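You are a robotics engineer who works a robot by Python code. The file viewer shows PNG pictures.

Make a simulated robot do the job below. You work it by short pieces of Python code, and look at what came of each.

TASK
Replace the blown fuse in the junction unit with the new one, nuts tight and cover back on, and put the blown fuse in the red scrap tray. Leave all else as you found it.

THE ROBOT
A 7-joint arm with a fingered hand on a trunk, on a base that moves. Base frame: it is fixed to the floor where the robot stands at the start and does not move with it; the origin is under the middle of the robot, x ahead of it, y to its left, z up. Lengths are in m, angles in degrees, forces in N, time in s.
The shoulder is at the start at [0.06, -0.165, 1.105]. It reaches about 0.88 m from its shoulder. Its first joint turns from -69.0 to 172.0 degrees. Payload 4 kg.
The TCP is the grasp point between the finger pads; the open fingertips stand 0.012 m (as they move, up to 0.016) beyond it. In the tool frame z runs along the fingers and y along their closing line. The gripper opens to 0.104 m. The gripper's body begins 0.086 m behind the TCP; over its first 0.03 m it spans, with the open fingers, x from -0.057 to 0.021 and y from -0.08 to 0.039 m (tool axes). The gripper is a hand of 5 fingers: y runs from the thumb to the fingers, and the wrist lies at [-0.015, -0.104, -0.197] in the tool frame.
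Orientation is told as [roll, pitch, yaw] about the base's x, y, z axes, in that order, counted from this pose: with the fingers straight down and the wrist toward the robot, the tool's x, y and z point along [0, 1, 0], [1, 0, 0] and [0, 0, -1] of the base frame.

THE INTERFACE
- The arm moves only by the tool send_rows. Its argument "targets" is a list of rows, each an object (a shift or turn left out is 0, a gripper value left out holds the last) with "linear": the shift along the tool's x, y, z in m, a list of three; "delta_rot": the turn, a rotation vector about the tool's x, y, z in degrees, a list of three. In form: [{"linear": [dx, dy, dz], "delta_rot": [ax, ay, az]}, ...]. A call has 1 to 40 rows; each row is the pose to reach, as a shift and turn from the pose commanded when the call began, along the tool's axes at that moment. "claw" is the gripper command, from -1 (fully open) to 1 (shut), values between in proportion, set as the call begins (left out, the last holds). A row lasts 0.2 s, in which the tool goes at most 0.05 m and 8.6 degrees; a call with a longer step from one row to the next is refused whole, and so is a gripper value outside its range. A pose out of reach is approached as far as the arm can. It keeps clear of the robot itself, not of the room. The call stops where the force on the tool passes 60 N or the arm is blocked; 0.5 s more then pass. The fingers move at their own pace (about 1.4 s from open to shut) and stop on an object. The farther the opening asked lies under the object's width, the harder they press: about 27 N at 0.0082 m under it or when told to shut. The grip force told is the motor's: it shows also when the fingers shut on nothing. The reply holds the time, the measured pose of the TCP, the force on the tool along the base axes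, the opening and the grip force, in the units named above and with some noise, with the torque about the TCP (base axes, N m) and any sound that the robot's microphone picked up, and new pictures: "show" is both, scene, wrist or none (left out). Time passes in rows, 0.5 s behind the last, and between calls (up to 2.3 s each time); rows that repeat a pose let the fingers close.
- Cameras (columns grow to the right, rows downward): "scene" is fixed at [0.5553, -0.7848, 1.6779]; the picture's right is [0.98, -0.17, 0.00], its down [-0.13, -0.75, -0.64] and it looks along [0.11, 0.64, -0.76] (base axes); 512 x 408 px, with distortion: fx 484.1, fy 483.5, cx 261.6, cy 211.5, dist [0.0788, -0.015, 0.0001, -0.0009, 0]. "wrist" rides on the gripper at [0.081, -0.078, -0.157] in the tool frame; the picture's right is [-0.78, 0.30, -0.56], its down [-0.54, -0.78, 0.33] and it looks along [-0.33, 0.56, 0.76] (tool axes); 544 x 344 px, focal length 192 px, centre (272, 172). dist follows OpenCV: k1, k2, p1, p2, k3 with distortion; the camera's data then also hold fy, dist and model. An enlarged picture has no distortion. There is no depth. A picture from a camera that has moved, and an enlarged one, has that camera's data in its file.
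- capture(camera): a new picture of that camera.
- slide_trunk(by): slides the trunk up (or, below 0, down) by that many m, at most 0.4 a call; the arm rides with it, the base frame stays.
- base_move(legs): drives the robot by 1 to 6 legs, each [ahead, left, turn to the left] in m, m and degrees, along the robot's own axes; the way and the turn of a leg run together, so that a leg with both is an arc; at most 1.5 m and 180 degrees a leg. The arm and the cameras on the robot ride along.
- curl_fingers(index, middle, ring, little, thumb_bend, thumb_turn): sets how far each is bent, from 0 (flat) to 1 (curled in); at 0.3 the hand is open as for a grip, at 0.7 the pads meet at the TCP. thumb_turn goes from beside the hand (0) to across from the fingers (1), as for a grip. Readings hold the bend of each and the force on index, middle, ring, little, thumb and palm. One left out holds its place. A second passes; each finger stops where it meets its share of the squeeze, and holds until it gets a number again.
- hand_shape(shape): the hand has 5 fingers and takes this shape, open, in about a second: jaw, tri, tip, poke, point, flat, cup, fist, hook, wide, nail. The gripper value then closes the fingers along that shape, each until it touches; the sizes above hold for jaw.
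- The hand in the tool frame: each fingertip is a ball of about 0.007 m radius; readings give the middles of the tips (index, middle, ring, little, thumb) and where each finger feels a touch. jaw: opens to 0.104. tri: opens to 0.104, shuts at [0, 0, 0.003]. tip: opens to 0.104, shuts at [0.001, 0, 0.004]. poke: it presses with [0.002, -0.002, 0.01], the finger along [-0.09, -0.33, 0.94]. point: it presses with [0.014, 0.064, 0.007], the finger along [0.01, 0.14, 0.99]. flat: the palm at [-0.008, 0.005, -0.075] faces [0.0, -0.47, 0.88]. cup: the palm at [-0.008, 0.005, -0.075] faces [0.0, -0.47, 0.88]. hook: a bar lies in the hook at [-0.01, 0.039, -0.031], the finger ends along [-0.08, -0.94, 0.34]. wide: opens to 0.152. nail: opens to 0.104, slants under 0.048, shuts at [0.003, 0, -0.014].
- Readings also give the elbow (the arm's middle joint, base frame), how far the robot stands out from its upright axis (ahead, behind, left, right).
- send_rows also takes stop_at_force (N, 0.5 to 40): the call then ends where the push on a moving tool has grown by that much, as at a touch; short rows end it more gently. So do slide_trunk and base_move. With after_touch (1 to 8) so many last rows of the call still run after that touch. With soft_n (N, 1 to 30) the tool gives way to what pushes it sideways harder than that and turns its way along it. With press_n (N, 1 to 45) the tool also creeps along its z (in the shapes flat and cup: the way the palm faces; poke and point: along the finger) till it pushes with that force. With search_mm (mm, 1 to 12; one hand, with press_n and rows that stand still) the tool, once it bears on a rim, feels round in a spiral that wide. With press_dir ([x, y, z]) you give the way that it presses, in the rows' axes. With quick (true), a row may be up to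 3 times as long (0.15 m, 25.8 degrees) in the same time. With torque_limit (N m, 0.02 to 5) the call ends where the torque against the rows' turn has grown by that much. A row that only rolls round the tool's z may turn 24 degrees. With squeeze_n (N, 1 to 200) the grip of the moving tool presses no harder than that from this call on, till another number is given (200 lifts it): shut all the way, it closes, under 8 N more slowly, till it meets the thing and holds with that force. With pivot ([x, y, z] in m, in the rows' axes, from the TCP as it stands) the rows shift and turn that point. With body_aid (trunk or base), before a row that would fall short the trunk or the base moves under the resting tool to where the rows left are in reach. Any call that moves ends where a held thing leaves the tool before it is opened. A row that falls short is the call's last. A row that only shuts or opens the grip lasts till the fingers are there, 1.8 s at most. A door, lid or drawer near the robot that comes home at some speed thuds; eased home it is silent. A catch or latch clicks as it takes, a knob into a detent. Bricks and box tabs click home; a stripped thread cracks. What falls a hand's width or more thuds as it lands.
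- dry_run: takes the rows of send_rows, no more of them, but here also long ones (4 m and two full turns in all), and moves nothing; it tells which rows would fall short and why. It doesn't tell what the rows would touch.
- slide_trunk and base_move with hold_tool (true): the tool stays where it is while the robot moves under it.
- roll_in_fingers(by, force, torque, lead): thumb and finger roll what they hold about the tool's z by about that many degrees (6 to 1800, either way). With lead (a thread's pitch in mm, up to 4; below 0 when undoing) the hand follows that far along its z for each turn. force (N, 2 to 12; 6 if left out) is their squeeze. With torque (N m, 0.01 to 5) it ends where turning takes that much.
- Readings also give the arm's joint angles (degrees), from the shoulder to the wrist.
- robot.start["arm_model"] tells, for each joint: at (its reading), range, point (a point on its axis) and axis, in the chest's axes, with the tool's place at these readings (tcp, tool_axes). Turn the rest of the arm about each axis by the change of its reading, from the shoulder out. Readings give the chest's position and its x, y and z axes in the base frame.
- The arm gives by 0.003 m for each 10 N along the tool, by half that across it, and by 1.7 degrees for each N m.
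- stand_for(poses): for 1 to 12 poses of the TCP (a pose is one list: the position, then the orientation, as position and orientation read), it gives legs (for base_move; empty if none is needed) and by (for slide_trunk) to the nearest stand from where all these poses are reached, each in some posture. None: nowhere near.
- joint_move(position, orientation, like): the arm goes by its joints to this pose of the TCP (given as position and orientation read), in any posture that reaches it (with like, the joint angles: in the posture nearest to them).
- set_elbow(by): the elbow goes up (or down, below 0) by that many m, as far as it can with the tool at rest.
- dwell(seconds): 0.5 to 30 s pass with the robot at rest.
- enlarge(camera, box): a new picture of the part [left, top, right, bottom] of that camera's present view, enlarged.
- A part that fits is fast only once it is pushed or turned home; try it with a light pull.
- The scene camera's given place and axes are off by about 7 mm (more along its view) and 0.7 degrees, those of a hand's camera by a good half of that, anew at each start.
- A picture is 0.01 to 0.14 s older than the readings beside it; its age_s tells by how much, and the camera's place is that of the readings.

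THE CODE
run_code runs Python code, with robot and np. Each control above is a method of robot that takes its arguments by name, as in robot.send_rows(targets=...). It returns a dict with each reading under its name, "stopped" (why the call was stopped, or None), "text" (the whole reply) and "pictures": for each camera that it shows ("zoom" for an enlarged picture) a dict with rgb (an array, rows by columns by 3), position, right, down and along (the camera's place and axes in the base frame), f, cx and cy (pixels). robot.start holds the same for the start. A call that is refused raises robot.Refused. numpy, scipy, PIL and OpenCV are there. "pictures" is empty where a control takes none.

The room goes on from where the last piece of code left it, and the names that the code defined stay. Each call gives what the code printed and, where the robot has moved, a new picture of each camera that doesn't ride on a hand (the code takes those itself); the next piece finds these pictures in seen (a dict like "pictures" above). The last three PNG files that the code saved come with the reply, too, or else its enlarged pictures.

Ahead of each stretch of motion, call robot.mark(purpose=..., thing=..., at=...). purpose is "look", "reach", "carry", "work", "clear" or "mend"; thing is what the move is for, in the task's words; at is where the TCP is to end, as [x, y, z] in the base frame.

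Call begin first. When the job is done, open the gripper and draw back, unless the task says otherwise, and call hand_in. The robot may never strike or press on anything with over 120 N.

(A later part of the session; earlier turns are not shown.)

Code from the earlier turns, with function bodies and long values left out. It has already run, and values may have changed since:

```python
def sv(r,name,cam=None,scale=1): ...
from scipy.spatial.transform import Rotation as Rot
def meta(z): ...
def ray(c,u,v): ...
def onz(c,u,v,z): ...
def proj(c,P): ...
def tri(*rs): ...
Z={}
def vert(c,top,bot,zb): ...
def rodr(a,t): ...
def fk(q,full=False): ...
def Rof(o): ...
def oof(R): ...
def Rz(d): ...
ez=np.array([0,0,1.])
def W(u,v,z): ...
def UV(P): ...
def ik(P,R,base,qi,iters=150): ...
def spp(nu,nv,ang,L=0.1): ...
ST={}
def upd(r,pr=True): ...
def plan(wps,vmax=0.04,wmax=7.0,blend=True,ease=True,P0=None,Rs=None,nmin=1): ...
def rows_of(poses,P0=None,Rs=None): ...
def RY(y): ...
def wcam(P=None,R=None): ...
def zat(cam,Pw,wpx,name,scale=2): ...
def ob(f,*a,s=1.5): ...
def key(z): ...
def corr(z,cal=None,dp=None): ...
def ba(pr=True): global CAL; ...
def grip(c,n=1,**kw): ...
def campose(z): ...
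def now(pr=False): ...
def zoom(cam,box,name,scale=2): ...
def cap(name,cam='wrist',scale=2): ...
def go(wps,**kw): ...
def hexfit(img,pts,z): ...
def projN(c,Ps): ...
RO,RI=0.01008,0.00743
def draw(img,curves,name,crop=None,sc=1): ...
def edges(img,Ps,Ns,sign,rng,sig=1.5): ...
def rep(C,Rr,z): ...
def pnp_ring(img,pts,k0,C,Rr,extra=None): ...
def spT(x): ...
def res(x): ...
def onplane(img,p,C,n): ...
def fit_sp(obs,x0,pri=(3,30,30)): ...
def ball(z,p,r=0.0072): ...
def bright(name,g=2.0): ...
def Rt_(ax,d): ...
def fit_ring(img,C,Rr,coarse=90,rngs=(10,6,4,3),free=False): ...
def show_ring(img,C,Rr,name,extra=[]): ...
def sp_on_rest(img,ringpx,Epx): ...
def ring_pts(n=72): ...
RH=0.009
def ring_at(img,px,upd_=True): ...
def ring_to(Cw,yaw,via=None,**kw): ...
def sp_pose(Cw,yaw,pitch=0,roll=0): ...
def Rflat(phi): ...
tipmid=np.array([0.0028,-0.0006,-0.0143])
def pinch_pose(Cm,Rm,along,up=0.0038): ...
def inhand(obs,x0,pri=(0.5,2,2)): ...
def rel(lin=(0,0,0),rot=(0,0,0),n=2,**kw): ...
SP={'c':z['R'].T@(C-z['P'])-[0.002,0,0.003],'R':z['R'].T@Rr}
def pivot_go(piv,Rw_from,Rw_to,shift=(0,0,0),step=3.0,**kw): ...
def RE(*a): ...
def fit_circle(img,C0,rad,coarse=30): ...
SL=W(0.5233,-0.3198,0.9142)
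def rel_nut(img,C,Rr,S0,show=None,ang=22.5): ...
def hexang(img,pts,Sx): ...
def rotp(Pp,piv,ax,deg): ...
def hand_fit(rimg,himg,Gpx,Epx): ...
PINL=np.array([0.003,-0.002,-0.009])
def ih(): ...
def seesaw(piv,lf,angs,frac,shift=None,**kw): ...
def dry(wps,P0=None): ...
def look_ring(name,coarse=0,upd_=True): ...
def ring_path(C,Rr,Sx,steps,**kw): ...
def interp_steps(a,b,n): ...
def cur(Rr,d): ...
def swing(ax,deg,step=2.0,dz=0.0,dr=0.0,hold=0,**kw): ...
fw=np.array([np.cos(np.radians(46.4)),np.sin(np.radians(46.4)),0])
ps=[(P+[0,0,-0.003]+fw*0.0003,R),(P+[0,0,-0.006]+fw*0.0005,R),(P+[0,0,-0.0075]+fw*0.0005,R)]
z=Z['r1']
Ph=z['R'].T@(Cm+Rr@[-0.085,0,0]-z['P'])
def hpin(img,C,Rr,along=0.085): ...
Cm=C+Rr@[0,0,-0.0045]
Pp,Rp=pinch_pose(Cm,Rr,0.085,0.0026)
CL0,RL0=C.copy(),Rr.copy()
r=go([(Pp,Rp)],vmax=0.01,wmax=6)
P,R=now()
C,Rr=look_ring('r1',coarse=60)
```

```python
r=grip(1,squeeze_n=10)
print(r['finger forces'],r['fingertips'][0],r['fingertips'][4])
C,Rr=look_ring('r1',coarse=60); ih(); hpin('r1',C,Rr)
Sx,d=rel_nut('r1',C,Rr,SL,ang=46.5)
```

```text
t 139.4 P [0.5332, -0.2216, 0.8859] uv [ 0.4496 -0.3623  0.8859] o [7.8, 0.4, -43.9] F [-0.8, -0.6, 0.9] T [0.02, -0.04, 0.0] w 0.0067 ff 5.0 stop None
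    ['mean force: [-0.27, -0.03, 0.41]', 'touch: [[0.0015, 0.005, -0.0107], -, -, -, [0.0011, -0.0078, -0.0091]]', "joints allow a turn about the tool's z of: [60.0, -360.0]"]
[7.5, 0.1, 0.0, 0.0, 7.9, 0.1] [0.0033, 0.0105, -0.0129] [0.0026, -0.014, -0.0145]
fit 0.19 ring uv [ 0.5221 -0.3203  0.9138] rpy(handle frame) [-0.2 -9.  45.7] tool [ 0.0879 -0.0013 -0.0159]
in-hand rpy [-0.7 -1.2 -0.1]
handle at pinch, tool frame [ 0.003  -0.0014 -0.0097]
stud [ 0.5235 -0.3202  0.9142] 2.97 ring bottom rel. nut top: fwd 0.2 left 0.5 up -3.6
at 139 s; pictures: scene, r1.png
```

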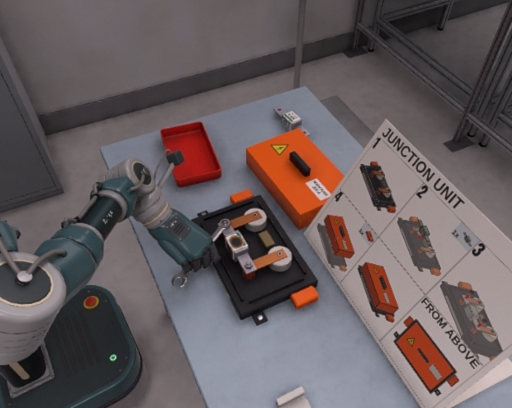

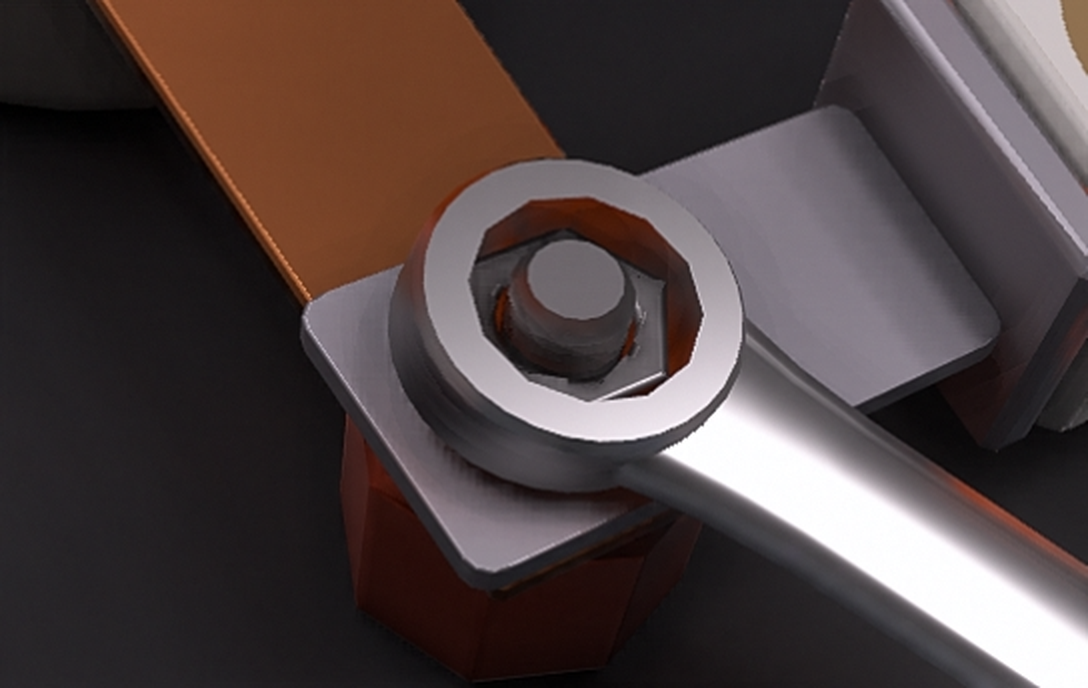

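```python
a=cur(Rr,d); print(np.round(a,1))
robot.mark(purpose='carry',thing='spanner, off the left nut',at=[float(x) for x in ST['P']+[0,0,0.033]])
b=[a[0]-0.8,a[1],a[2]+0.4,a[3],a[4]+3,a[5]]
st=[(*b[:3],tuple(b[3:]))]+interp_steps(b,[a[0]-0.7,a[1],-1.0,a[3],12,a[5]],7)
r=ring_path(C,Rr,Sx,st,stop_at_force=5)
C,Rr=look_ring('r1',coarse=90); ih(); hpin('r1',C,Rr)
Sx,d=rel_nut('r1',C,Rr,SL,show='r1s',ang=46.5)
```

```text
[ 0.2  0.5 -3.6 -0.2 -9.  45.7]
t 141.5 P [0.5315, -0.2229, 0.9114] uv [ 0.4476 -0.3631  0.9114] o [-9.9, 0.6, -44.1] F [0.3, -0.3, -2.6] T [0.02, -0.01, -0.01] w 0.005 ff 5.5 stop stopped in row 8: the force on the tool changed by as much as was asked; the commanded pose now lies on the row's line, as far along as the tool got
    ['touch: [[0.0011, 0.0034, -0.0074], -, -, -, [0.0009, -0.0091, -0.0077]]', "joints allow a turn about the tool's z of: [10.0, -270.0]", "stopped in row 8: the force on the tool changed by as much as was asked; the commanded pose now lies on the row's line, as far along as the tool got"]
    [9.4, 0.0, 0.0, 0.0, 7.6, 0.0] [0.0034, 0.0093, -0.0122] [0.003, -0.0143, -0.0139]
fit 0.28 ring uv [ 0.5251 -0.3194  0.9133] rpy(handle frame) [-1.   7.3 45.1] tool [ 0.0877 -0.001  -0.0172]
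in-hand rpy [-1.4 -2.5 -0.8]
handle at pinch, tool frame [ 0.003  -0.0021 -0.0089]
stud [ 0.5245 -0.3203  0.9142] 2.97 ring bottom rel. nut top: fwd -0.2 left 0.4 up -4.2
at 142 s; pictures: scene, r1.png, r1s.png
```

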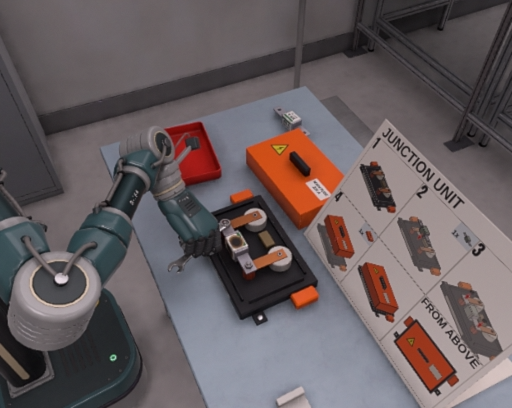

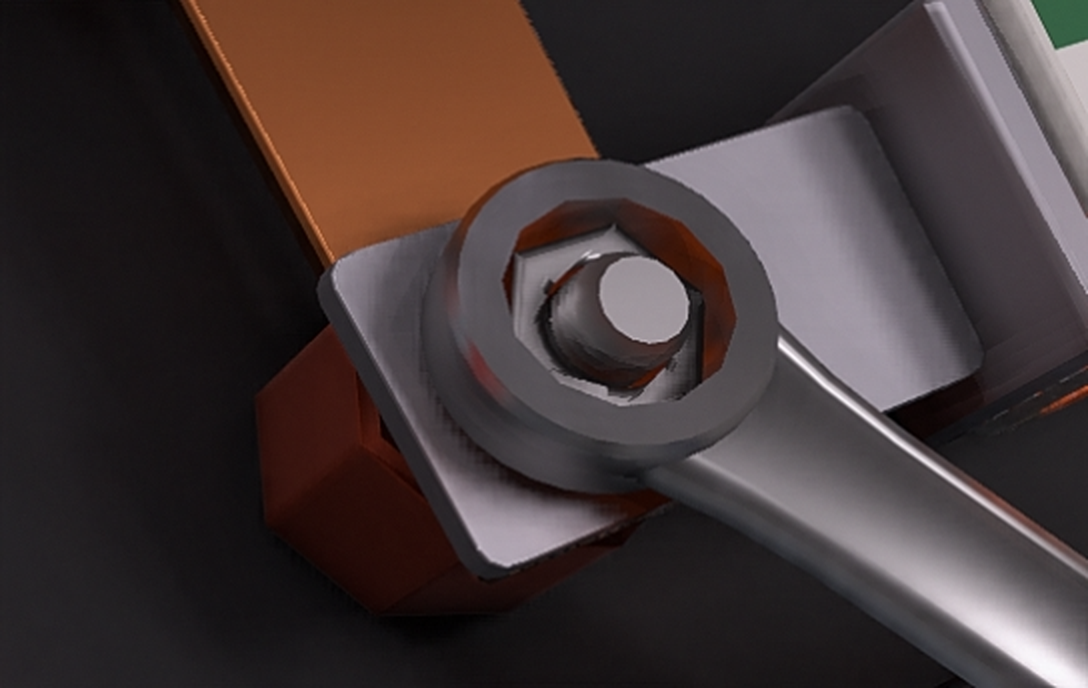

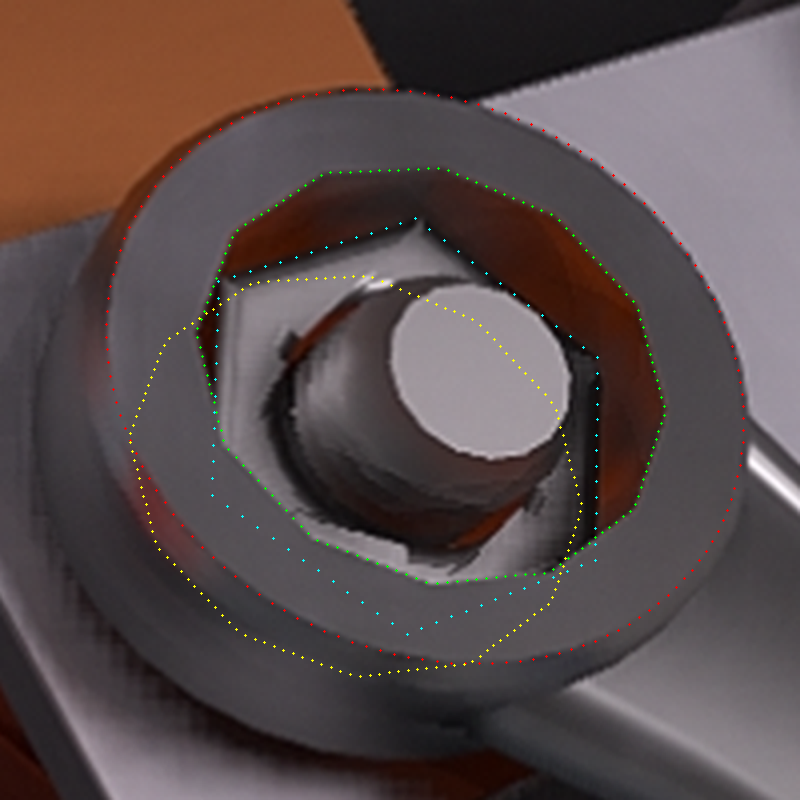

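```python
robot.mark(purpose='carry',thing='spanner, off the left nut',at=[float(x) for x in ST['P']+[0,0,0.01]])
r=upd(robot.send_rows(targets=[{'linear':[0,0,0]}]*10,press_n=4,press_dir=[0,0,-1],squeeze_n=14)); print(r['finger forces'],r['fingertips'][0],r['fingertips'][4])
C,Rr=look_ring('r1',coarse=90); ih(); hpin('r1',C,Rr)
Sx,d=rel_nut('r1',C,Rr,SL,show='r1s',ang=46.5)
```

```text
t 143.7 P [0.5321, -0.2237, 0.9134] uv [ 0.4479 -0.3641  0.9134] o [-9.9, 0.6, -44.1] F [-0.4, -2.3, -2.5] T [0.04, -0.03, 0.0] w 0.0047 ff 5.2 stop None
    ['mean force: [-0.64, -0.92, -2.87]', 'touch: [[0.0005, 0.0036, -0.0071], -, -, -, [0.0011, -0.0094, -0.0075]]', "joints allow a turn about the tool's z of: [10.0, -270.0]"]
[9.1, 0.0, 0.0, 0.0, 7.2, 0.0] [0.0034, 0.0093, -0.0122] [0.003, -0.0143, -0.0139]
fit 0.27 ring uv [ 0.5241 -0.3182  0.9138] rpy(handle frame) [-0.8  8.1 45.4] tool [ 0.0877 -0.0013 -0.0159]
in-hand rpy [-1.3 -1.8 -0.5]
handle at pinch, tool frame [ 0.0029 -0.0018 -0.0087]
stud [ 0.5236 -0.3194  0.9142] 2.98 ring bottom rel. nut top: fwd -0.2 left 0.6 up -3.6
at 144 s; pictures: scene, r1.png, r1s.png
```

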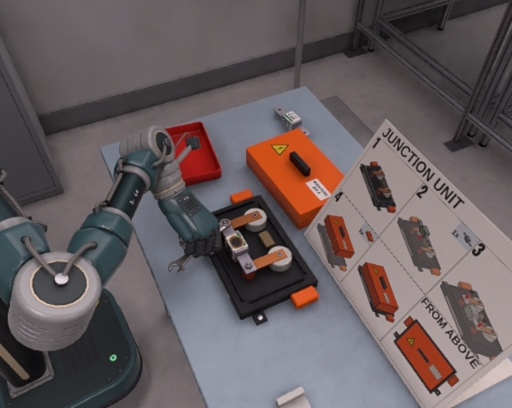

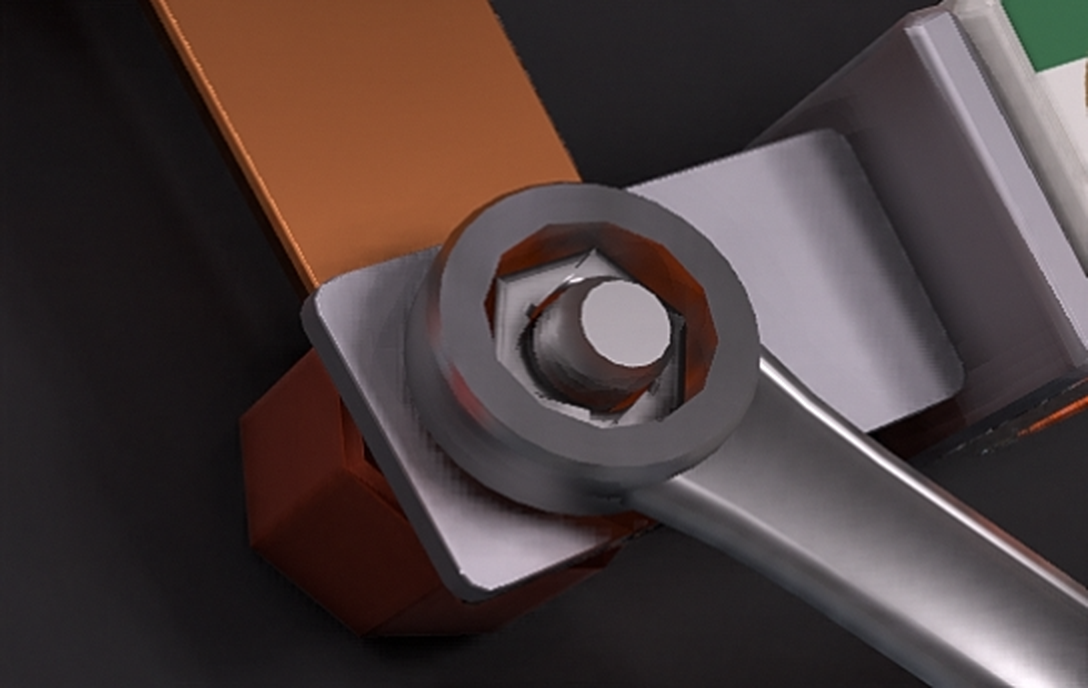

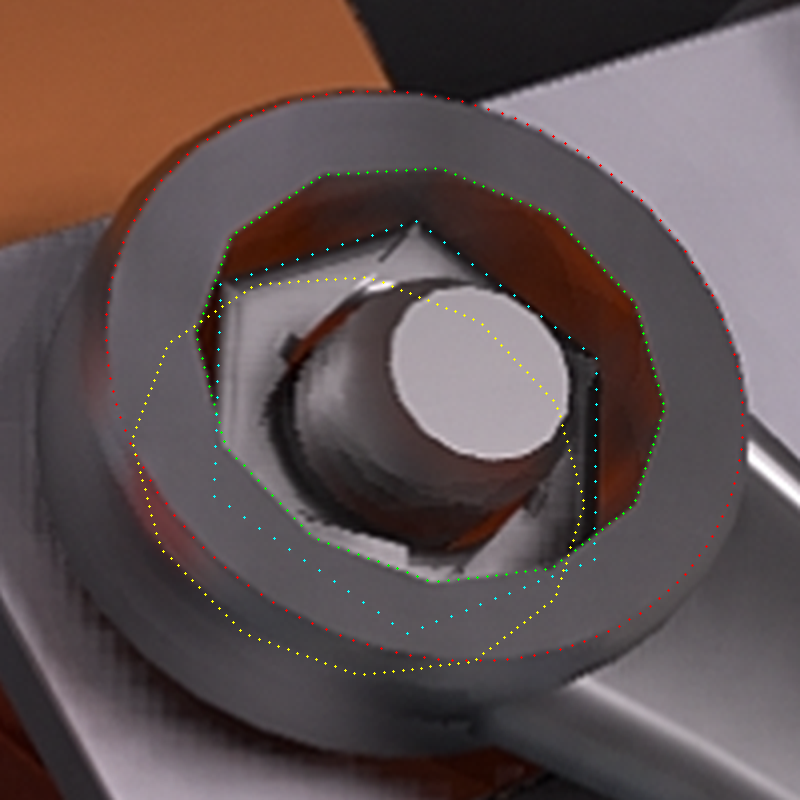

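```python
a=cur(Rr,d); print(np.round(a,1))
z=Z['r1']; P,R=z['P'],z['R']; ST['P'],ST['R']=P.copy(),R.copy()
fw=np.array([np.cos(np.radians(a[5])),np.sin(np.radians(a[5])),0]); lf=np.cross(ez,fw)
piv=C+Rr@[-RI,0,-RH]; pin=P+R@PINL
angs=[-0.5,-2.5,-5,-8,-11,-14,-17,-20,-22.5,-24]
ps=[]
for i,an in enumerate(angs):
    Rp=Rot.from_rotvec(lf*np.radians(an)).as_matrix(); pn=piv+Rp@(pin-piv)+fw*0.0005-ez*0.001
    Rn=Rot.from_rotvec(lf*np.radians(an*1.12)).as_matrix()@R; ps.append((pn-Rn@PINL,Rn))
print(UV(ps[-1][0]))
robot.mark(purpose='mend',thing='spanner, rock it off the left nut',at=[float(x) for x in ps[-1][0]])
r=upd(robot.send_rows(targets=rows_of(ps),press_n=4,press_dir=[float(x) for x in R.T@fw])); print(r['finger forces'],r['fingertips'][0],r['fingertips'][4])
C,Rr=look_ring('r1',coarse=90); ih(); hpin('r1',C,Rr)
Sx,d=rel_nut('r1',C,Rr,SL,show='r1s',ang=46.5)
```

```text
[-0.2  0.6 -3.6 -0.8  8.1 45.4]
[ 0.4515 -0.3607  0.8788]
t 146.2 P [0.5365, -0.2159, 0.8825] uv [ 0.4543 -0.3578  0.8825] o [17.4, 0.4, -43.8] F [-5.2, -3.7, 1.5] T [0.13, -0.03, 0.05] w 0.0051 ff 14.3 stop None
    ['touch: [[0.0015, 0.0041, -0.0079], -, -, -, [-0.0019, -0.0095, -0.0076]]', "joints allow a turn about the tool's z of: [70.0, -80.0]"]
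[22.2, 0.0, 0.0, 0.0, 30.2, 0.1] [0.0028, 0.0088, -0.0131] [-0.0007, -0.0135, -0.0139]
fit 0.21 ring uv [ 0.5217 -0.3199  0.9143] rpy(handle frame) [ -3.5 -13.6  44.4] tool [ 0.0832  0.0003 -0.008 ]
in-hand rpy [-4.6  3.7 -1.5]
handle at pinch, tool frame [-0.0019 -0.0016 -0.009 ]
stud [ 0.5235 -0.3194  0.9142] 2.97 ring bottom rel. nut top: fwd 0.3 left -0.1 up -2.9
at 146 s; pictures: scene, r1.png, r1s.png
```

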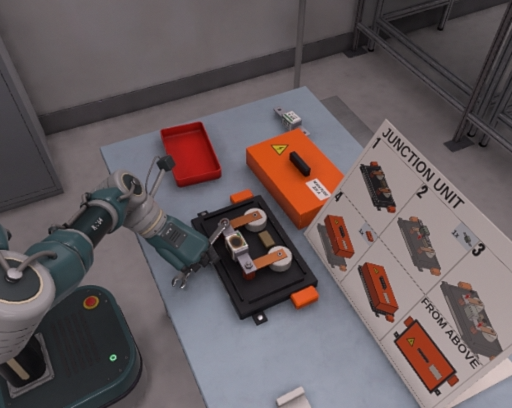

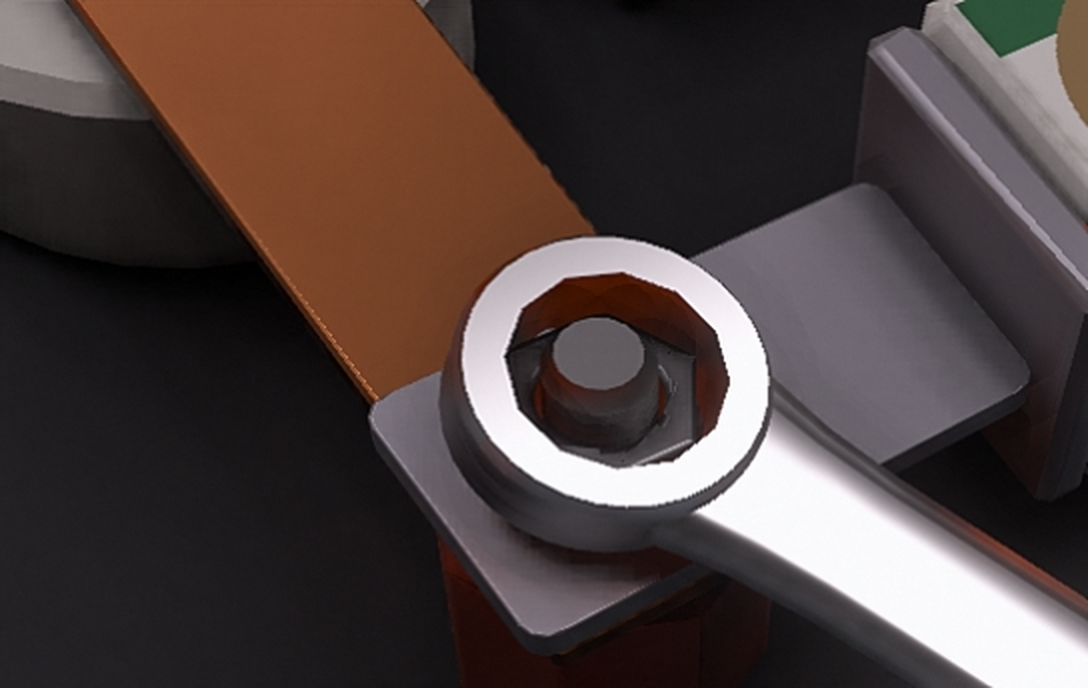

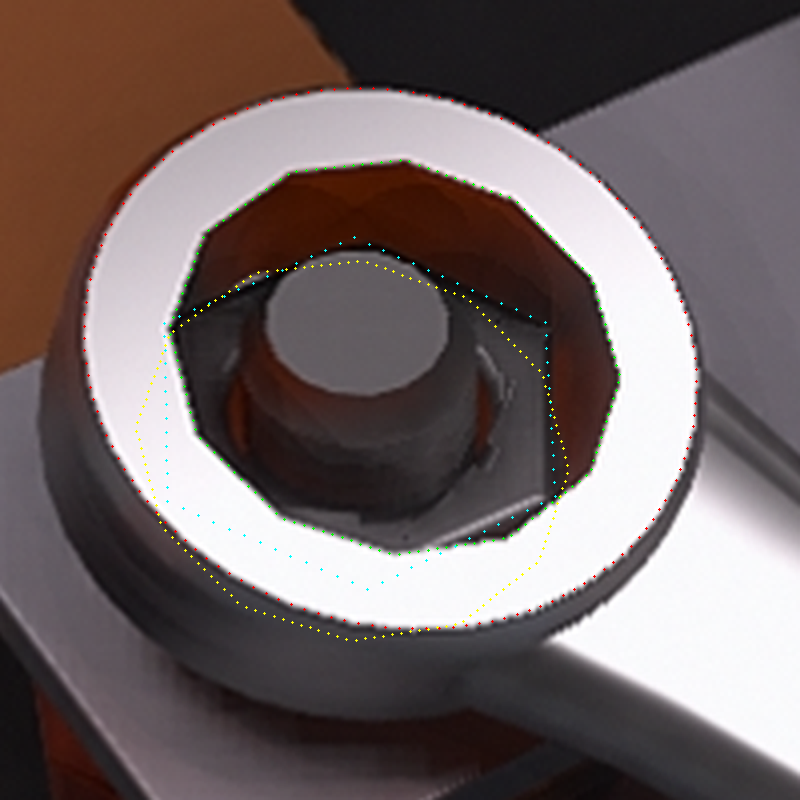

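```python
a=cur(Rr,d); print(np.round(a,1))
z=Z['r1']; P,R=z['P'],z['R']; ST['P'],ST['R']=P.copy(),R.copy()
fw=np.array([np.cos(np.radians(a[5])),np.sin(np.radians(a[5])),0]); lf=np.cross(ez,fw)
piv=C+Rr@[RI,0,-RH]; pin=P+R@PINL
angs=[0,0,2,5,8.5,12,15.5,19,22,24]; back=[0.002]+[0.0036]*9
ps=[]
for i,an in enumerate(angs):
    Rp=Rot.from_rotvec(lf*np.radians(an)).as_matrix(); pn=piv+Rp@(pin-piv)-fw*back[i]+ez*0.0004
    Rn=Rot.from_rotvec(lf*np.radians(an*0.95)).as_matrix()@R; ps.append((pn-Rn@PINL,Rn))
print(UV(ps[-1][0]))
robot.mark(purpose='mend',thing='spanner, rock it off the left nut',at=[float(x) for x in ps[-1][0]])
r=upd(robot.send_rows(targets=rows_of(ps),press_n=3,press_dir=[float(x) for x in -R.T@fw])); print(r['finger forces'],r['fingertips'][0],r['fingertips'][4])
C,Rr=look_ring('r1',coarse=90); ih(); hpin('r1',C,Rr)
Sx,d=rel_nut('r1',C,Rr,SL,show='r1s',ang=46.5)
```

```text
[  0.3  -0.1  -2.9  -3.5 -13.6  44.4]
[ 0.4489 -0.3606  0.9195]
t 148.6 P [0.5317, -0.2239, 0.9186] uv [ 0.4475 -0.3641  0.9186] o [-5.8, 1.0, -44.1] F [-0.2, 0.9, -0.5] T [0.0, 0.05, 0.03] w 0.0023 ff 14.7 stop None
    ['touch: [[0.0019, 0.0006, -0.0112], -, -, -, [0.0057, -0.01, -0.0054]]', "joints allow a turn about the tool's z of: [60.0, -80.0]"]
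[16.6, 0.1, 0.0, 0.1, 16.1, 0.1] [0.0038, 0.0059, -0.0139] [0.0051, -0.0133, -0.0125]
fit 0.58 ring uv [ 0.5187 -0.3176  0.9269] rpy(handle frame) [-11.6  25.5  51.9] tool [ 0.084  -0.0039 -0.0163]
in-hand rpy [-4.6  3.7 -1.5]
handle at pinch, tool frame [ 0.003  0.005 -0.041]
stud [ 0.5229 -0.3191  0.9142] 2.92 ring bottom rel. nut top: fwd -6.3 left 1.9 up 10.4
at 149 s; pictures: scene, r1.png, r1s.png
```

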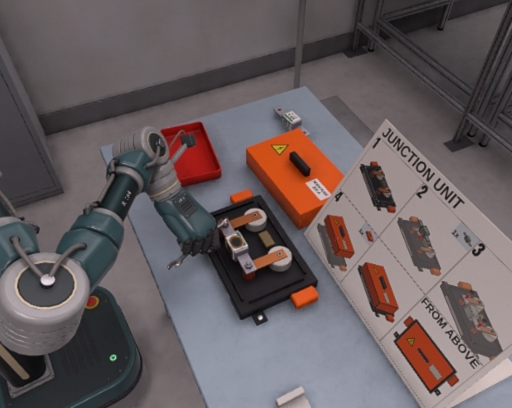

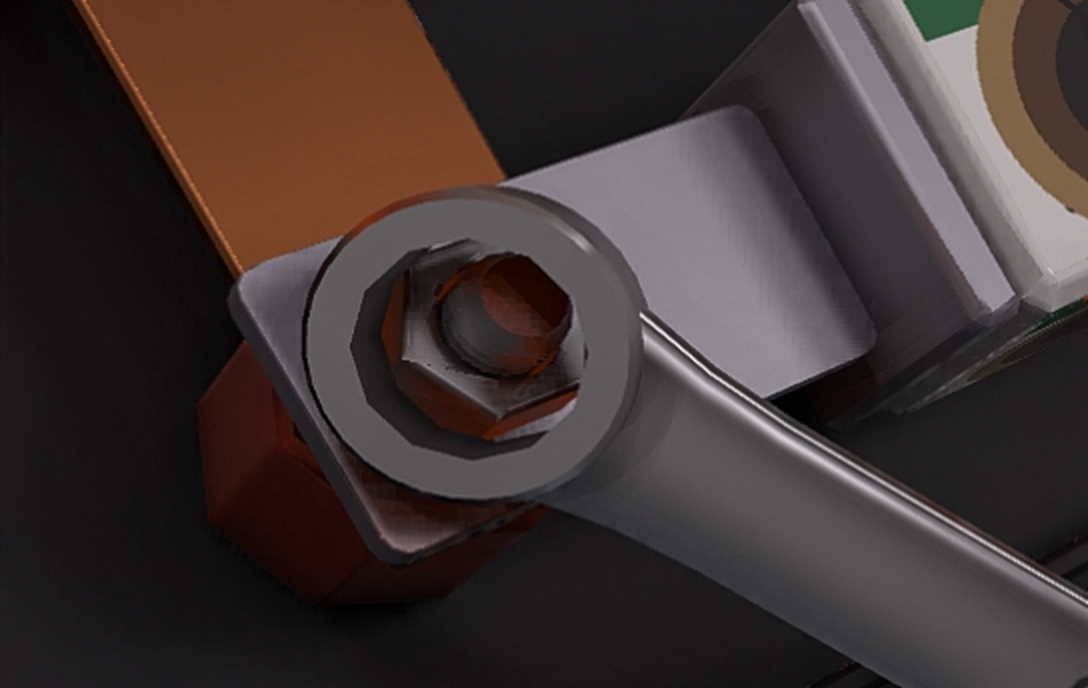

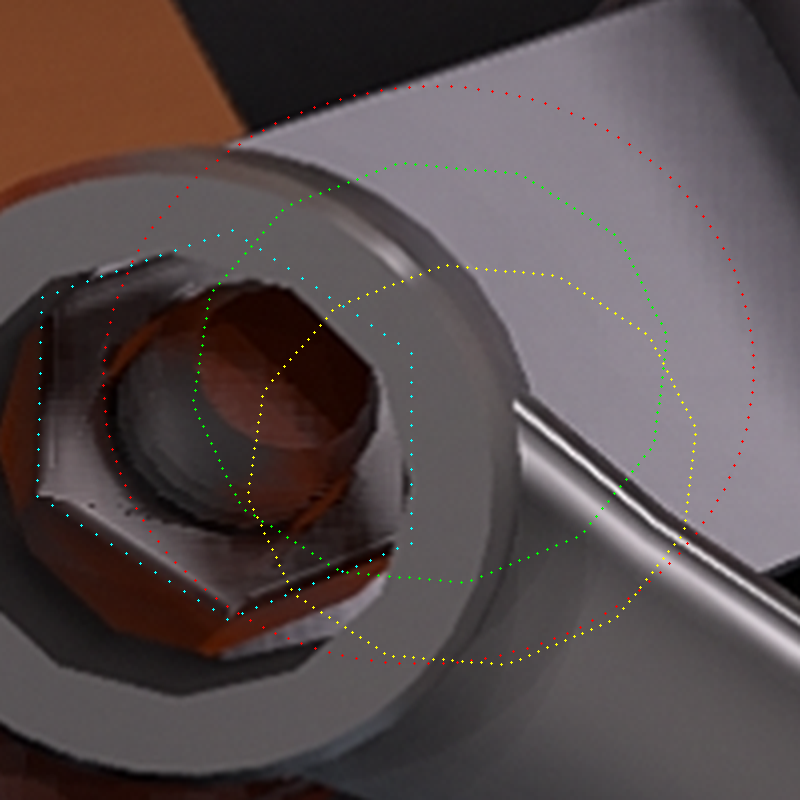

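```python
def ring_search(img,px,rolls,pitches,yaws,dws=(0,)):
    z=Z[img]; c=corr(z); C0=z['P']+z['R']@SP['c']; w=(C0-c['position'])@c['along']; o,d_=ray(c,*px); best=None
    for dw in dws:
      for ro in rolls:
        for pi in pitches:
          for ya in yaws:
            try:
                C_,R_,e=fit_ring(img,o+d_*(w+dw)/(d_@c['along']),RE(ro,pi,ya),coarse=6,rngs=(20,12,8,6,4,3,3)); C_,R_,e=fit_ring(img,C_,R_,coarse=0,rngs=(6,5,4,3,3))
            except Exception: continue
            if best is None or e<best[2]: best=(C_,R_,e)
    print('fit',round(best[2],2),end=' '); rep(best[0],best[1],z); return best[:2]
C,Rr=ring_search('r1',(466,348),(-30,-40,-50),(0,8),(45,),(-0.008,0))
z=Z['r1']; SP.update(c=z['R'].T@(C-z['P']),R=z['R'].T@Rr); ih(); hpin('r1',C,Rr)
Sx,d=rel_nut('r1',C,Rr,SL,show='r1s',ang=46.5)
P,R=now(); zat('wrist',P+R@PINL,120,'pin')
zat('scene',W(0.46,-0.35,0.91),130,'s0')
```

```text
fit 0.16 ring uv [ 0.5202 -0.3123  0.9177] rpy(handle frame) [-36.   10.1  46.5] tool [ 0.0888 -0.0077 -0.0075]
in-hand rpy [-36.9   4.3   0.6]
handle at pinch, tool frame [ 0.0038 -0.0041 -0.0103]
stud [ 0.5229 -0.3191  0.9142] 2.92 ring bottom rel. nut top: fwd -0.2 left 2.0 up 2.0
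at 149 s; pictures: r1s.png, pin.png, s0.png
```

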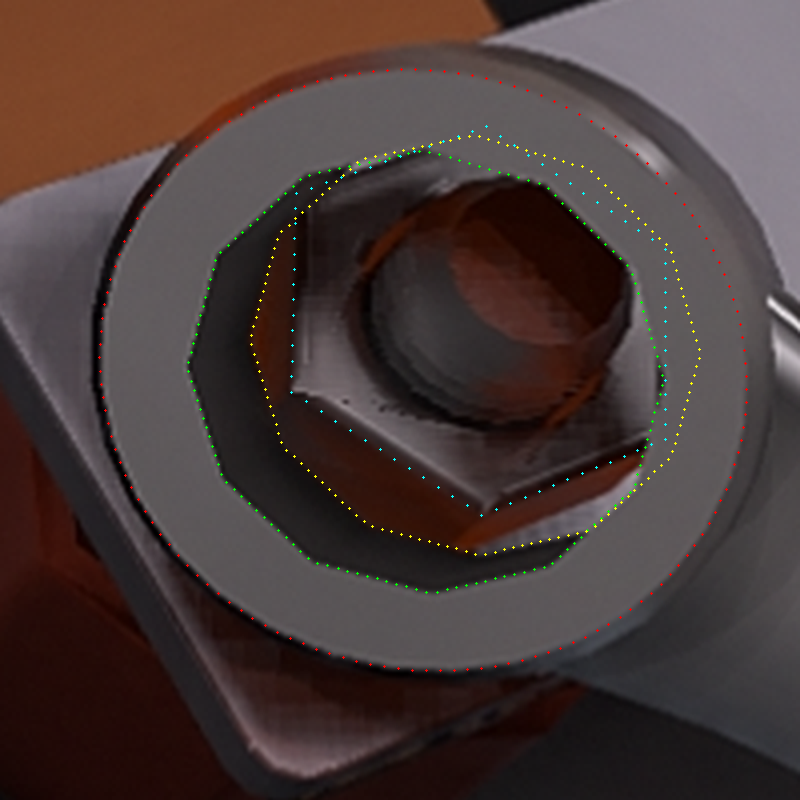

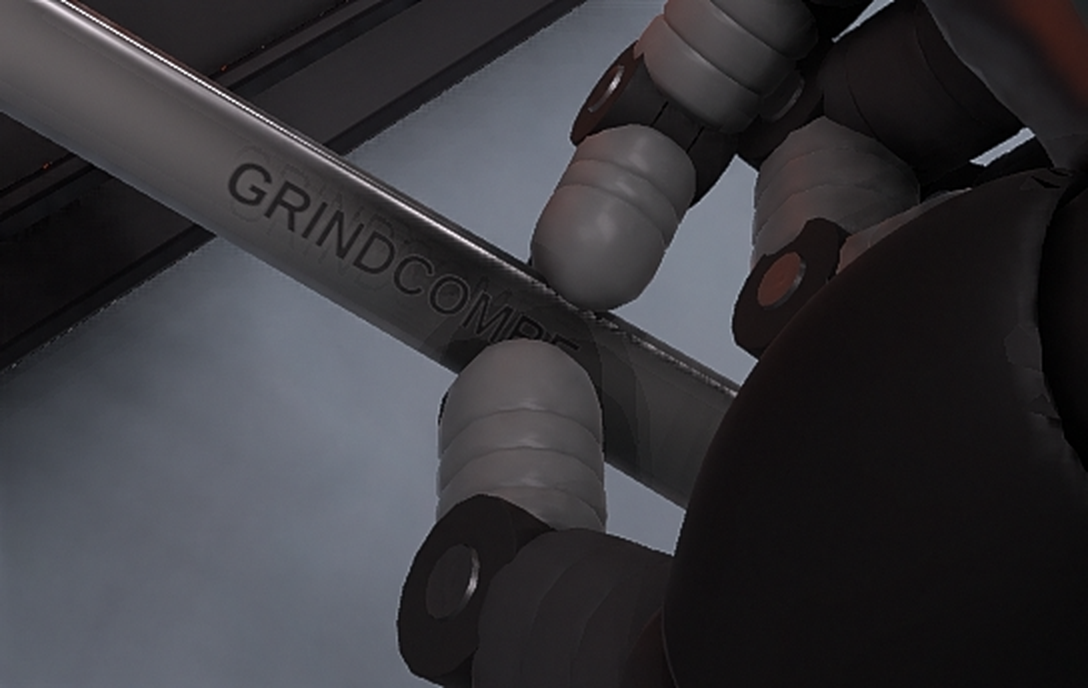

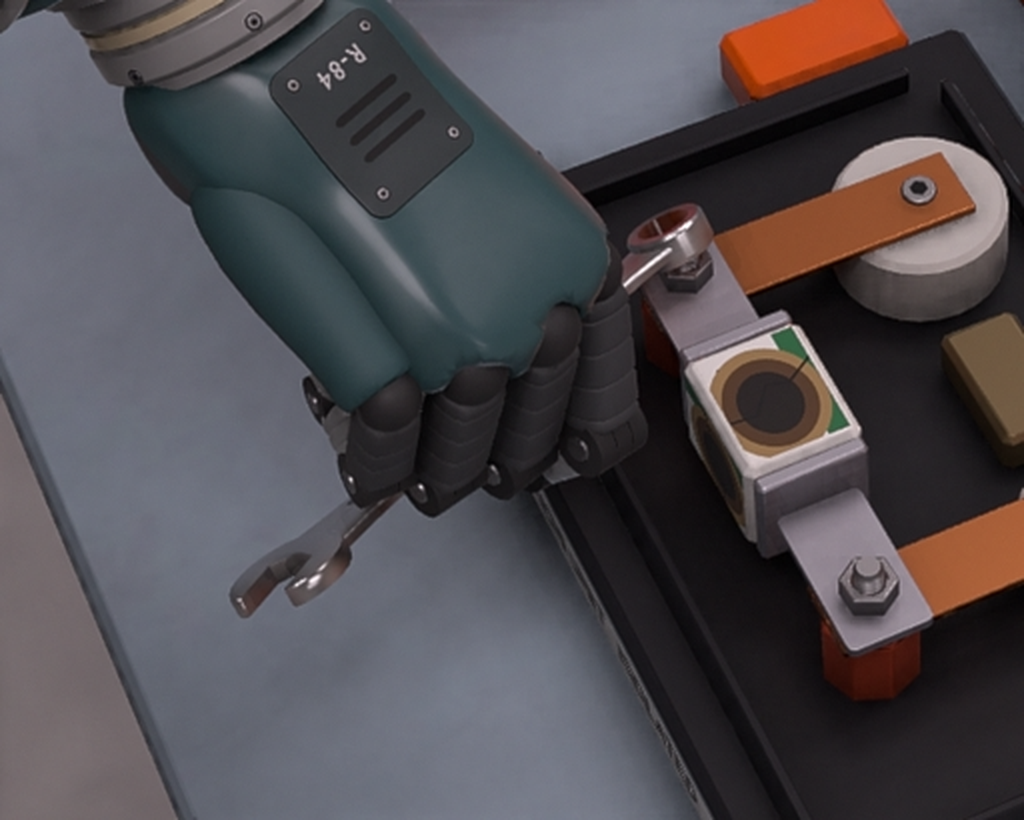

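```python
a=cur(Rr,d)
m=[-0.6,0.8,2.2,-22,-4,38]; e_=[-1.1,0.3,1.2,-12,-19.3,32]
st=interp_steps(a,m,4)[:4]+interp_steps(m,e_,4)
robot.mark(purpose='mend',thing='spanner, lean it on the stud to grip it anew',at=[float(x) for x in sp_pose(SL+[0,0,0.004],32,-19.3,-12)[0]])
r=ring_path(C,Rr,Sx,st)
r=grip(0.5)
P,R=now()
CL0=W(0.5185,-0.320,0.9165); RL0=RE(0,-20.8,32); SP.update(c=R.T@(CL0-P),R=R.T@RL0)
C,Rr=look_ring('r1',coarse=90); ih(); hpin('r1',C,Rr)
Sx,d=rel_nut('r1',C,Rr,SL,show='r1s',ang=46.5)
```

```text
t 150.6 P [0.5215, -0.2017, 0.8743] uv [ 0.4439 -0.34    0.8743] o [25.2, 23.9, -49.5] F [1.6, 0.9, -0.3] T [0.03, 0.01, -0.05] w 0.0018 ff 14.0 stop None
    ['touch: [[0.0046, 0.0017, -0.011], -, -, -, [0.0023, -0.0096, -0.0049]]', "joints allow a turn about the tool's z of: [80.0, -50.0]"]
    [15.5, 0.1, 0.0, 0.0, 16.1, 0.0] [0.0043, 0.0074, -0.0141] [0.0041, -0.014, -0.0129]
t 152.1 P [0.5211, -0.2016, 0.8738] uv [ 0.4436 -0.3398  0.8738] o [25.0, 23.9, -49.6] F [-0.7, -0.4, 0.2] T [0.01, -0.01, -0.06] w 0.0255 ff 0.0 stop None
    ['mean force: [0.19, 0.13, 0.09]', "joints allow a turn about the tool's z of: [80.0, -50.0]"]
fit 0.16 ring uv [ 0.5174 -0.3212  0.9183] rpy(handle frame) [ -2.9 -19.3  29.3] tool [ 0.0884 -0.0055 -0.0088]
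in-hand rpy [-29.2   2.9  -1.7]
handle at pinch, tool frame [ 0.0032 -0.0057 -0.0092]
stud [ 0.5231 -0.3196  0.9142] 3.0 ring bottom rel. nut top: fwd -2.9 left -0.7 up 1.3
at 152 s; pictures: scene, r1.png, r1s.png
```

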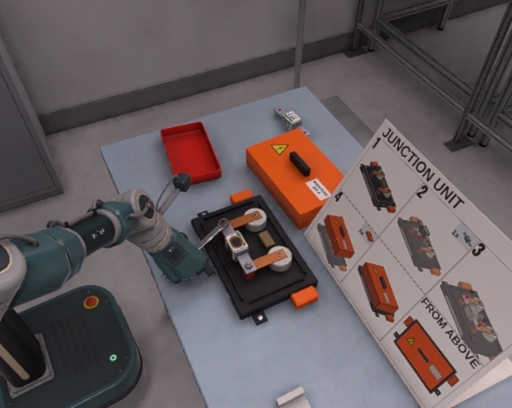

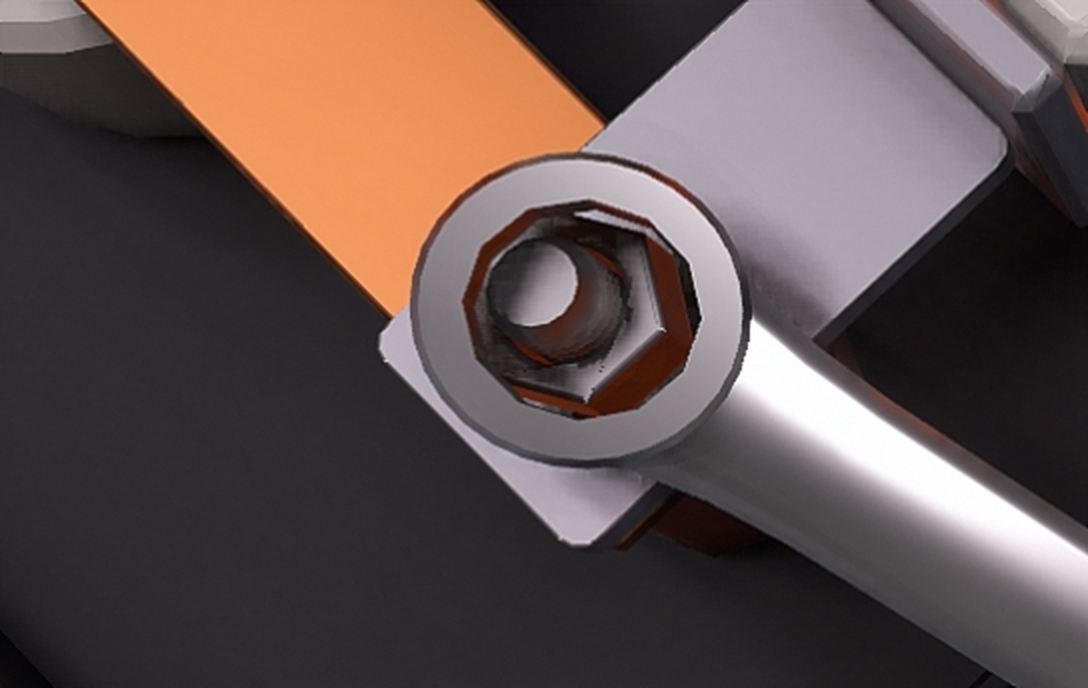

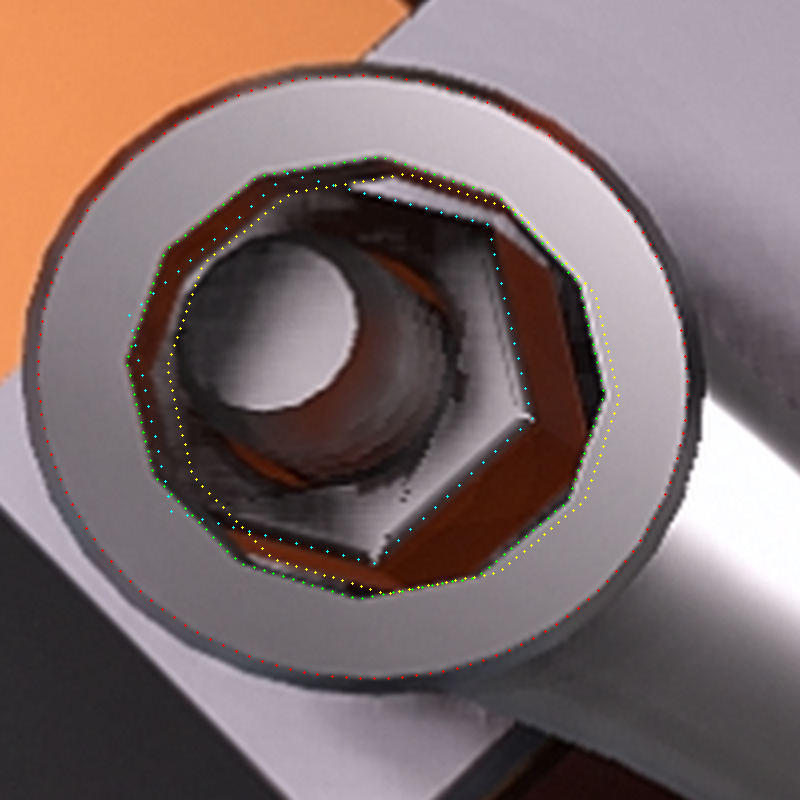

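```python
Rr=RE(-2,-20.8,29.3); C=C-[0,0,0.001]
Cm=C+Rr@[0,0,-0.0045]
Pp,Rp=pinch_pose(Cm,Rr,0.085,0.0028)
CL0,RL0=C.copy(),Rr.copy()
robot.mark(purpose='mend',thing='spanner, grip it anew',at=[float(x) for x in Pp])
P,R=now()
# turn about the handle so the tips stay on either side of it
mid_R=Rot.from_rotvec(0.5*Rot.from_matrix(Rp@R.T).as_rotvec()).as_matrix()@R
mid_P=0.5*((P+R@tipmid)+(Pp+Rp@tipmid))-mid_R@tipmid
r=go([(mid_P,mid_R),(Pp,Rp)],vmax=0.01,wmax=7)
P,R=now(); SP.update(c=R.T@(CL0-P),R=R.T@RL0)
C,Rr=look_ring('r1',coarse=60); ih()
hpin('r1',C,Rr); print(r['fingertips'][0],r['fingertips'][4])
Sx,d=rel_nut('r1',C,Rr,SL,ang=46.5)
zat('wrist',P+R@PINL,120,'pin')
```

```text
t 153.6 P [0.522, -0.2004, 0.8702] uv [ 0.4448 -0.3389  0.8702] o [21.0, -1.9, -61.2] F [-0.1, -0.2, 0.2] T [0.0, 0.02, 0.0] w 0.0258 ff 0.0 stop None
    ["joints allow a turn about the tool's z of: [40.0, -120.0]"]
    err mm [ 1.3  1.1 -1. ] q [14.2, 72.8, -54.1, 135.1, 11.0, -98.2, 149.9]
    settled err mm [ 1.7  2.  -0.4] [ 0.12 -0.21  0.08]
fit 0.15 ring uv [ 0.5193 -0.3197  0.9168] rpy(handle frame) [ -0.6 -21.2  29.6] tool [ 0.0875 -0.0006 -0.0156]
in-hand rpy [ 1.5 -0.2  0.2]
handle at pinch, tool frame [ 0.0026 -0.0004 -0.0108]
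[0.0016, 0.0203, -0.0142] [0.002, -0.0211, -0.0146]
stud [ 0.5243 -0.3187  0.9142] 2.96 ring bottom rel. nut top: fwd -1.9 left 0.0 up -0.1
at 154 s; pictures: scene, r1.png, pin.png
```

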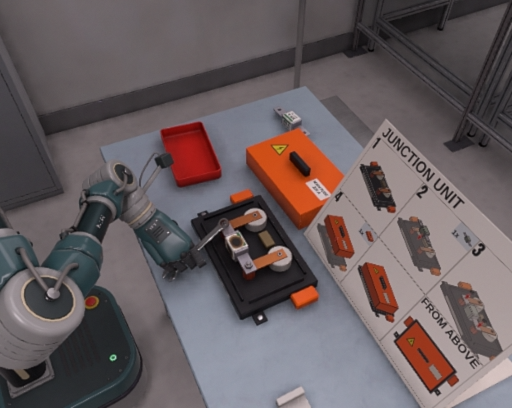

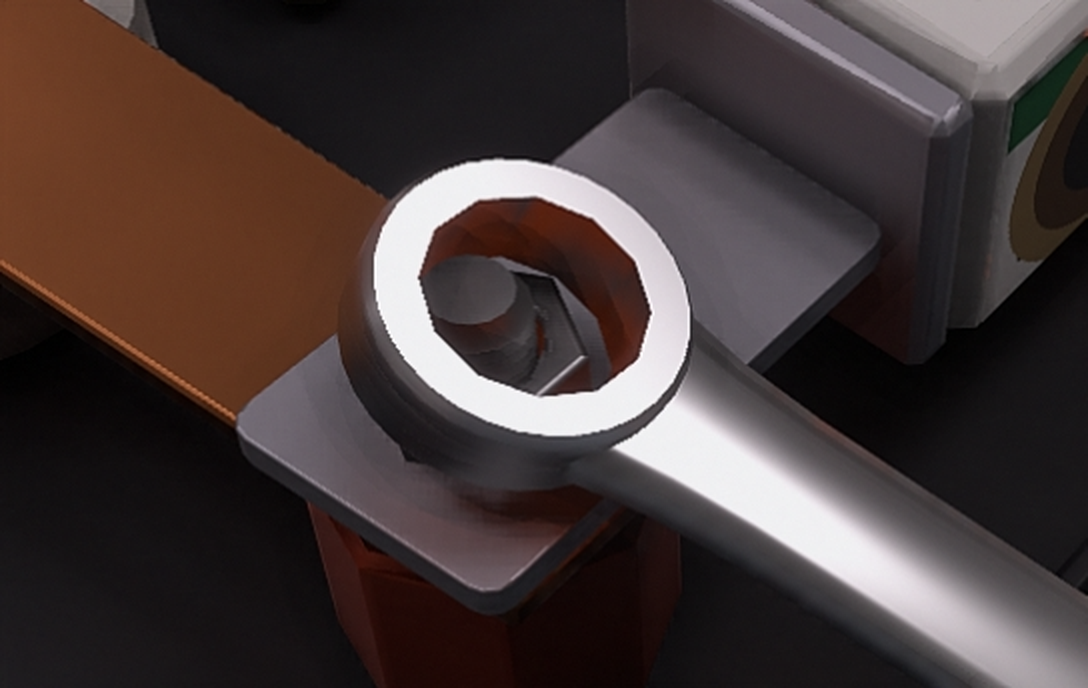

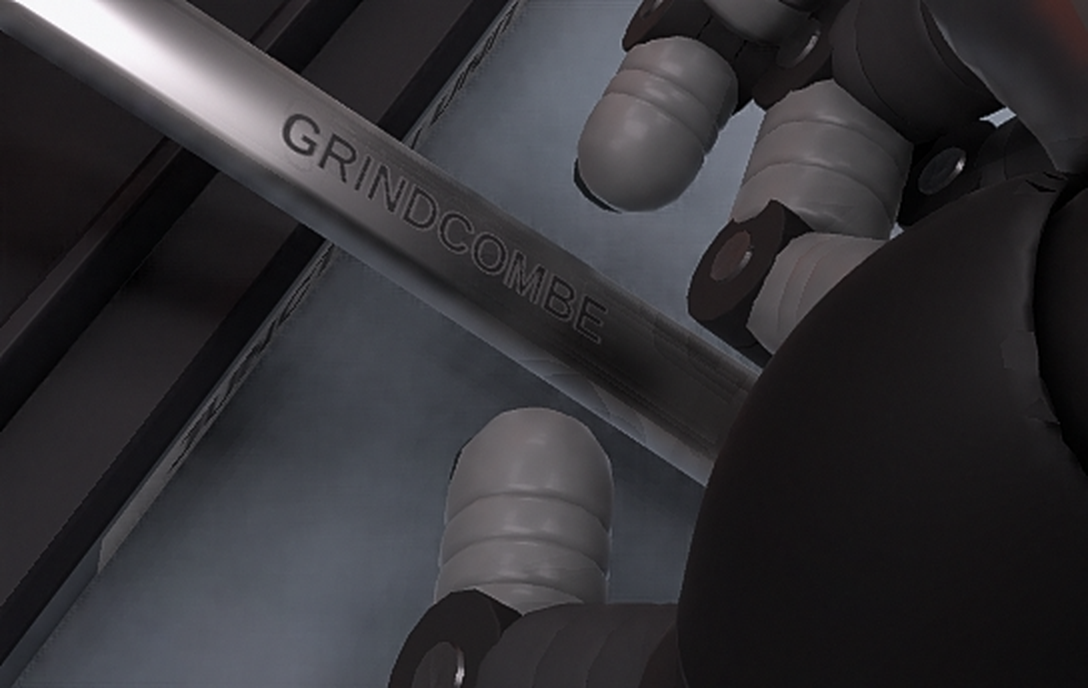

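```python
r=grip(1,squeeze_n=7)
print(r['finger forces'],r['fingertips'][0],r['fingertips'][4])
C,Rr=look_ring('r1',coarse=60); ih(); hpin('r1',C,Rr)
Sx,d=rel_nut('r1',C,Rr,SL,ang=46.5)
a=cur(Rr,d)
m=[-0.8,0,5,0,-13,30]; e_=[-1,0,17,0,-2,33]
robot.mark(purpose='carry',thing='spanner, back to its rest',at=[float(x) for x in sp_pose(SL+[0,0,0.02],33,-2,0)[0]])
r=ring_path(C,Rr,Sx,interp_steps(a,m,3)+interp_steps(m,e_,3))
C,Rr=look_ring('r1',coarse=60); ih(); hpin('r1',C,Rr)
```

```text
t 154.9 P [0.5216, -0.2007, 0.8702] uv [ 0.4443 -0.339   0.8702] o [21.0, -1.9, -61.2] F [-0.5, 0.3, 0.4] T [0.0, -0.01, 0.01] w 0.0091 ff 5.0 stop None
    ['mean force: [-0.28, 0.08, 0.12]', 'touch: [[0.0016, 0.0051, -0.0101], -, -, -, [0.002, -0.0073, -0.0111]]', "joints allow a turn about the tool's z of: [40.0, -120.0]"]
[6.8, 0.1, 0.1, 0.0, 6.9, 0.0] [0.0032, 0.0088, -0.0138] [0.0034, -0.0137, -0.016]
fit 0.2 ring uv [ 0.5193 -0.3191  0.9169] rpy(handle frame) [ -2.8 -21.2  29.7] tool [ 0.0881 -0.0013 -0.0155]
in-hand rpy [-0.8 -0.2  0.3]
handle at pinch, tool frame [ 0.0032 -0.0009 -0.0107]
stud [ 0.5244 -0.3185  0.9142] 3.09 ring bottom rel. nut top: fwd -1.9 left 0.2 up 0.0
t 156.6 P [0.5196, -0.2098, 0.9151] uv [ 0.4398 -0.3472  0.9151] o [1.6, 0.6, -57.3] F [-0.6, 0.2, -0.1] T [0.0, 0.0, -0.01] w 0.0062 ff 7.3 stop None
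    ['touch: [[0.0027, 0.0031, -0.0124], -, -, -, [0.0015, -0.0094, -0.0072]]', "joints allow a turn about the tool's z of: [40.0, -360.0]"]
    [7.1, 0.0, 0.1, 0.0, 6.5, 0.0] [0.004, 0.0077, -0.0159] [0.0026, -0.0138, -0.0136]
fit 0.71 ring uv [ 0.5209 -0.3225  0.9332] rpy(handle frame) [-12.6  25.8  13. ] tool [ 0.0865 -0.0002 -0.0149]
in-hand rpy [-0.8 -0.2  0.3]
handle at pinch, tool frame [ 0.0132 -0.0258 -0.0498]
at 157 s; pictures: scene, r1.png
```

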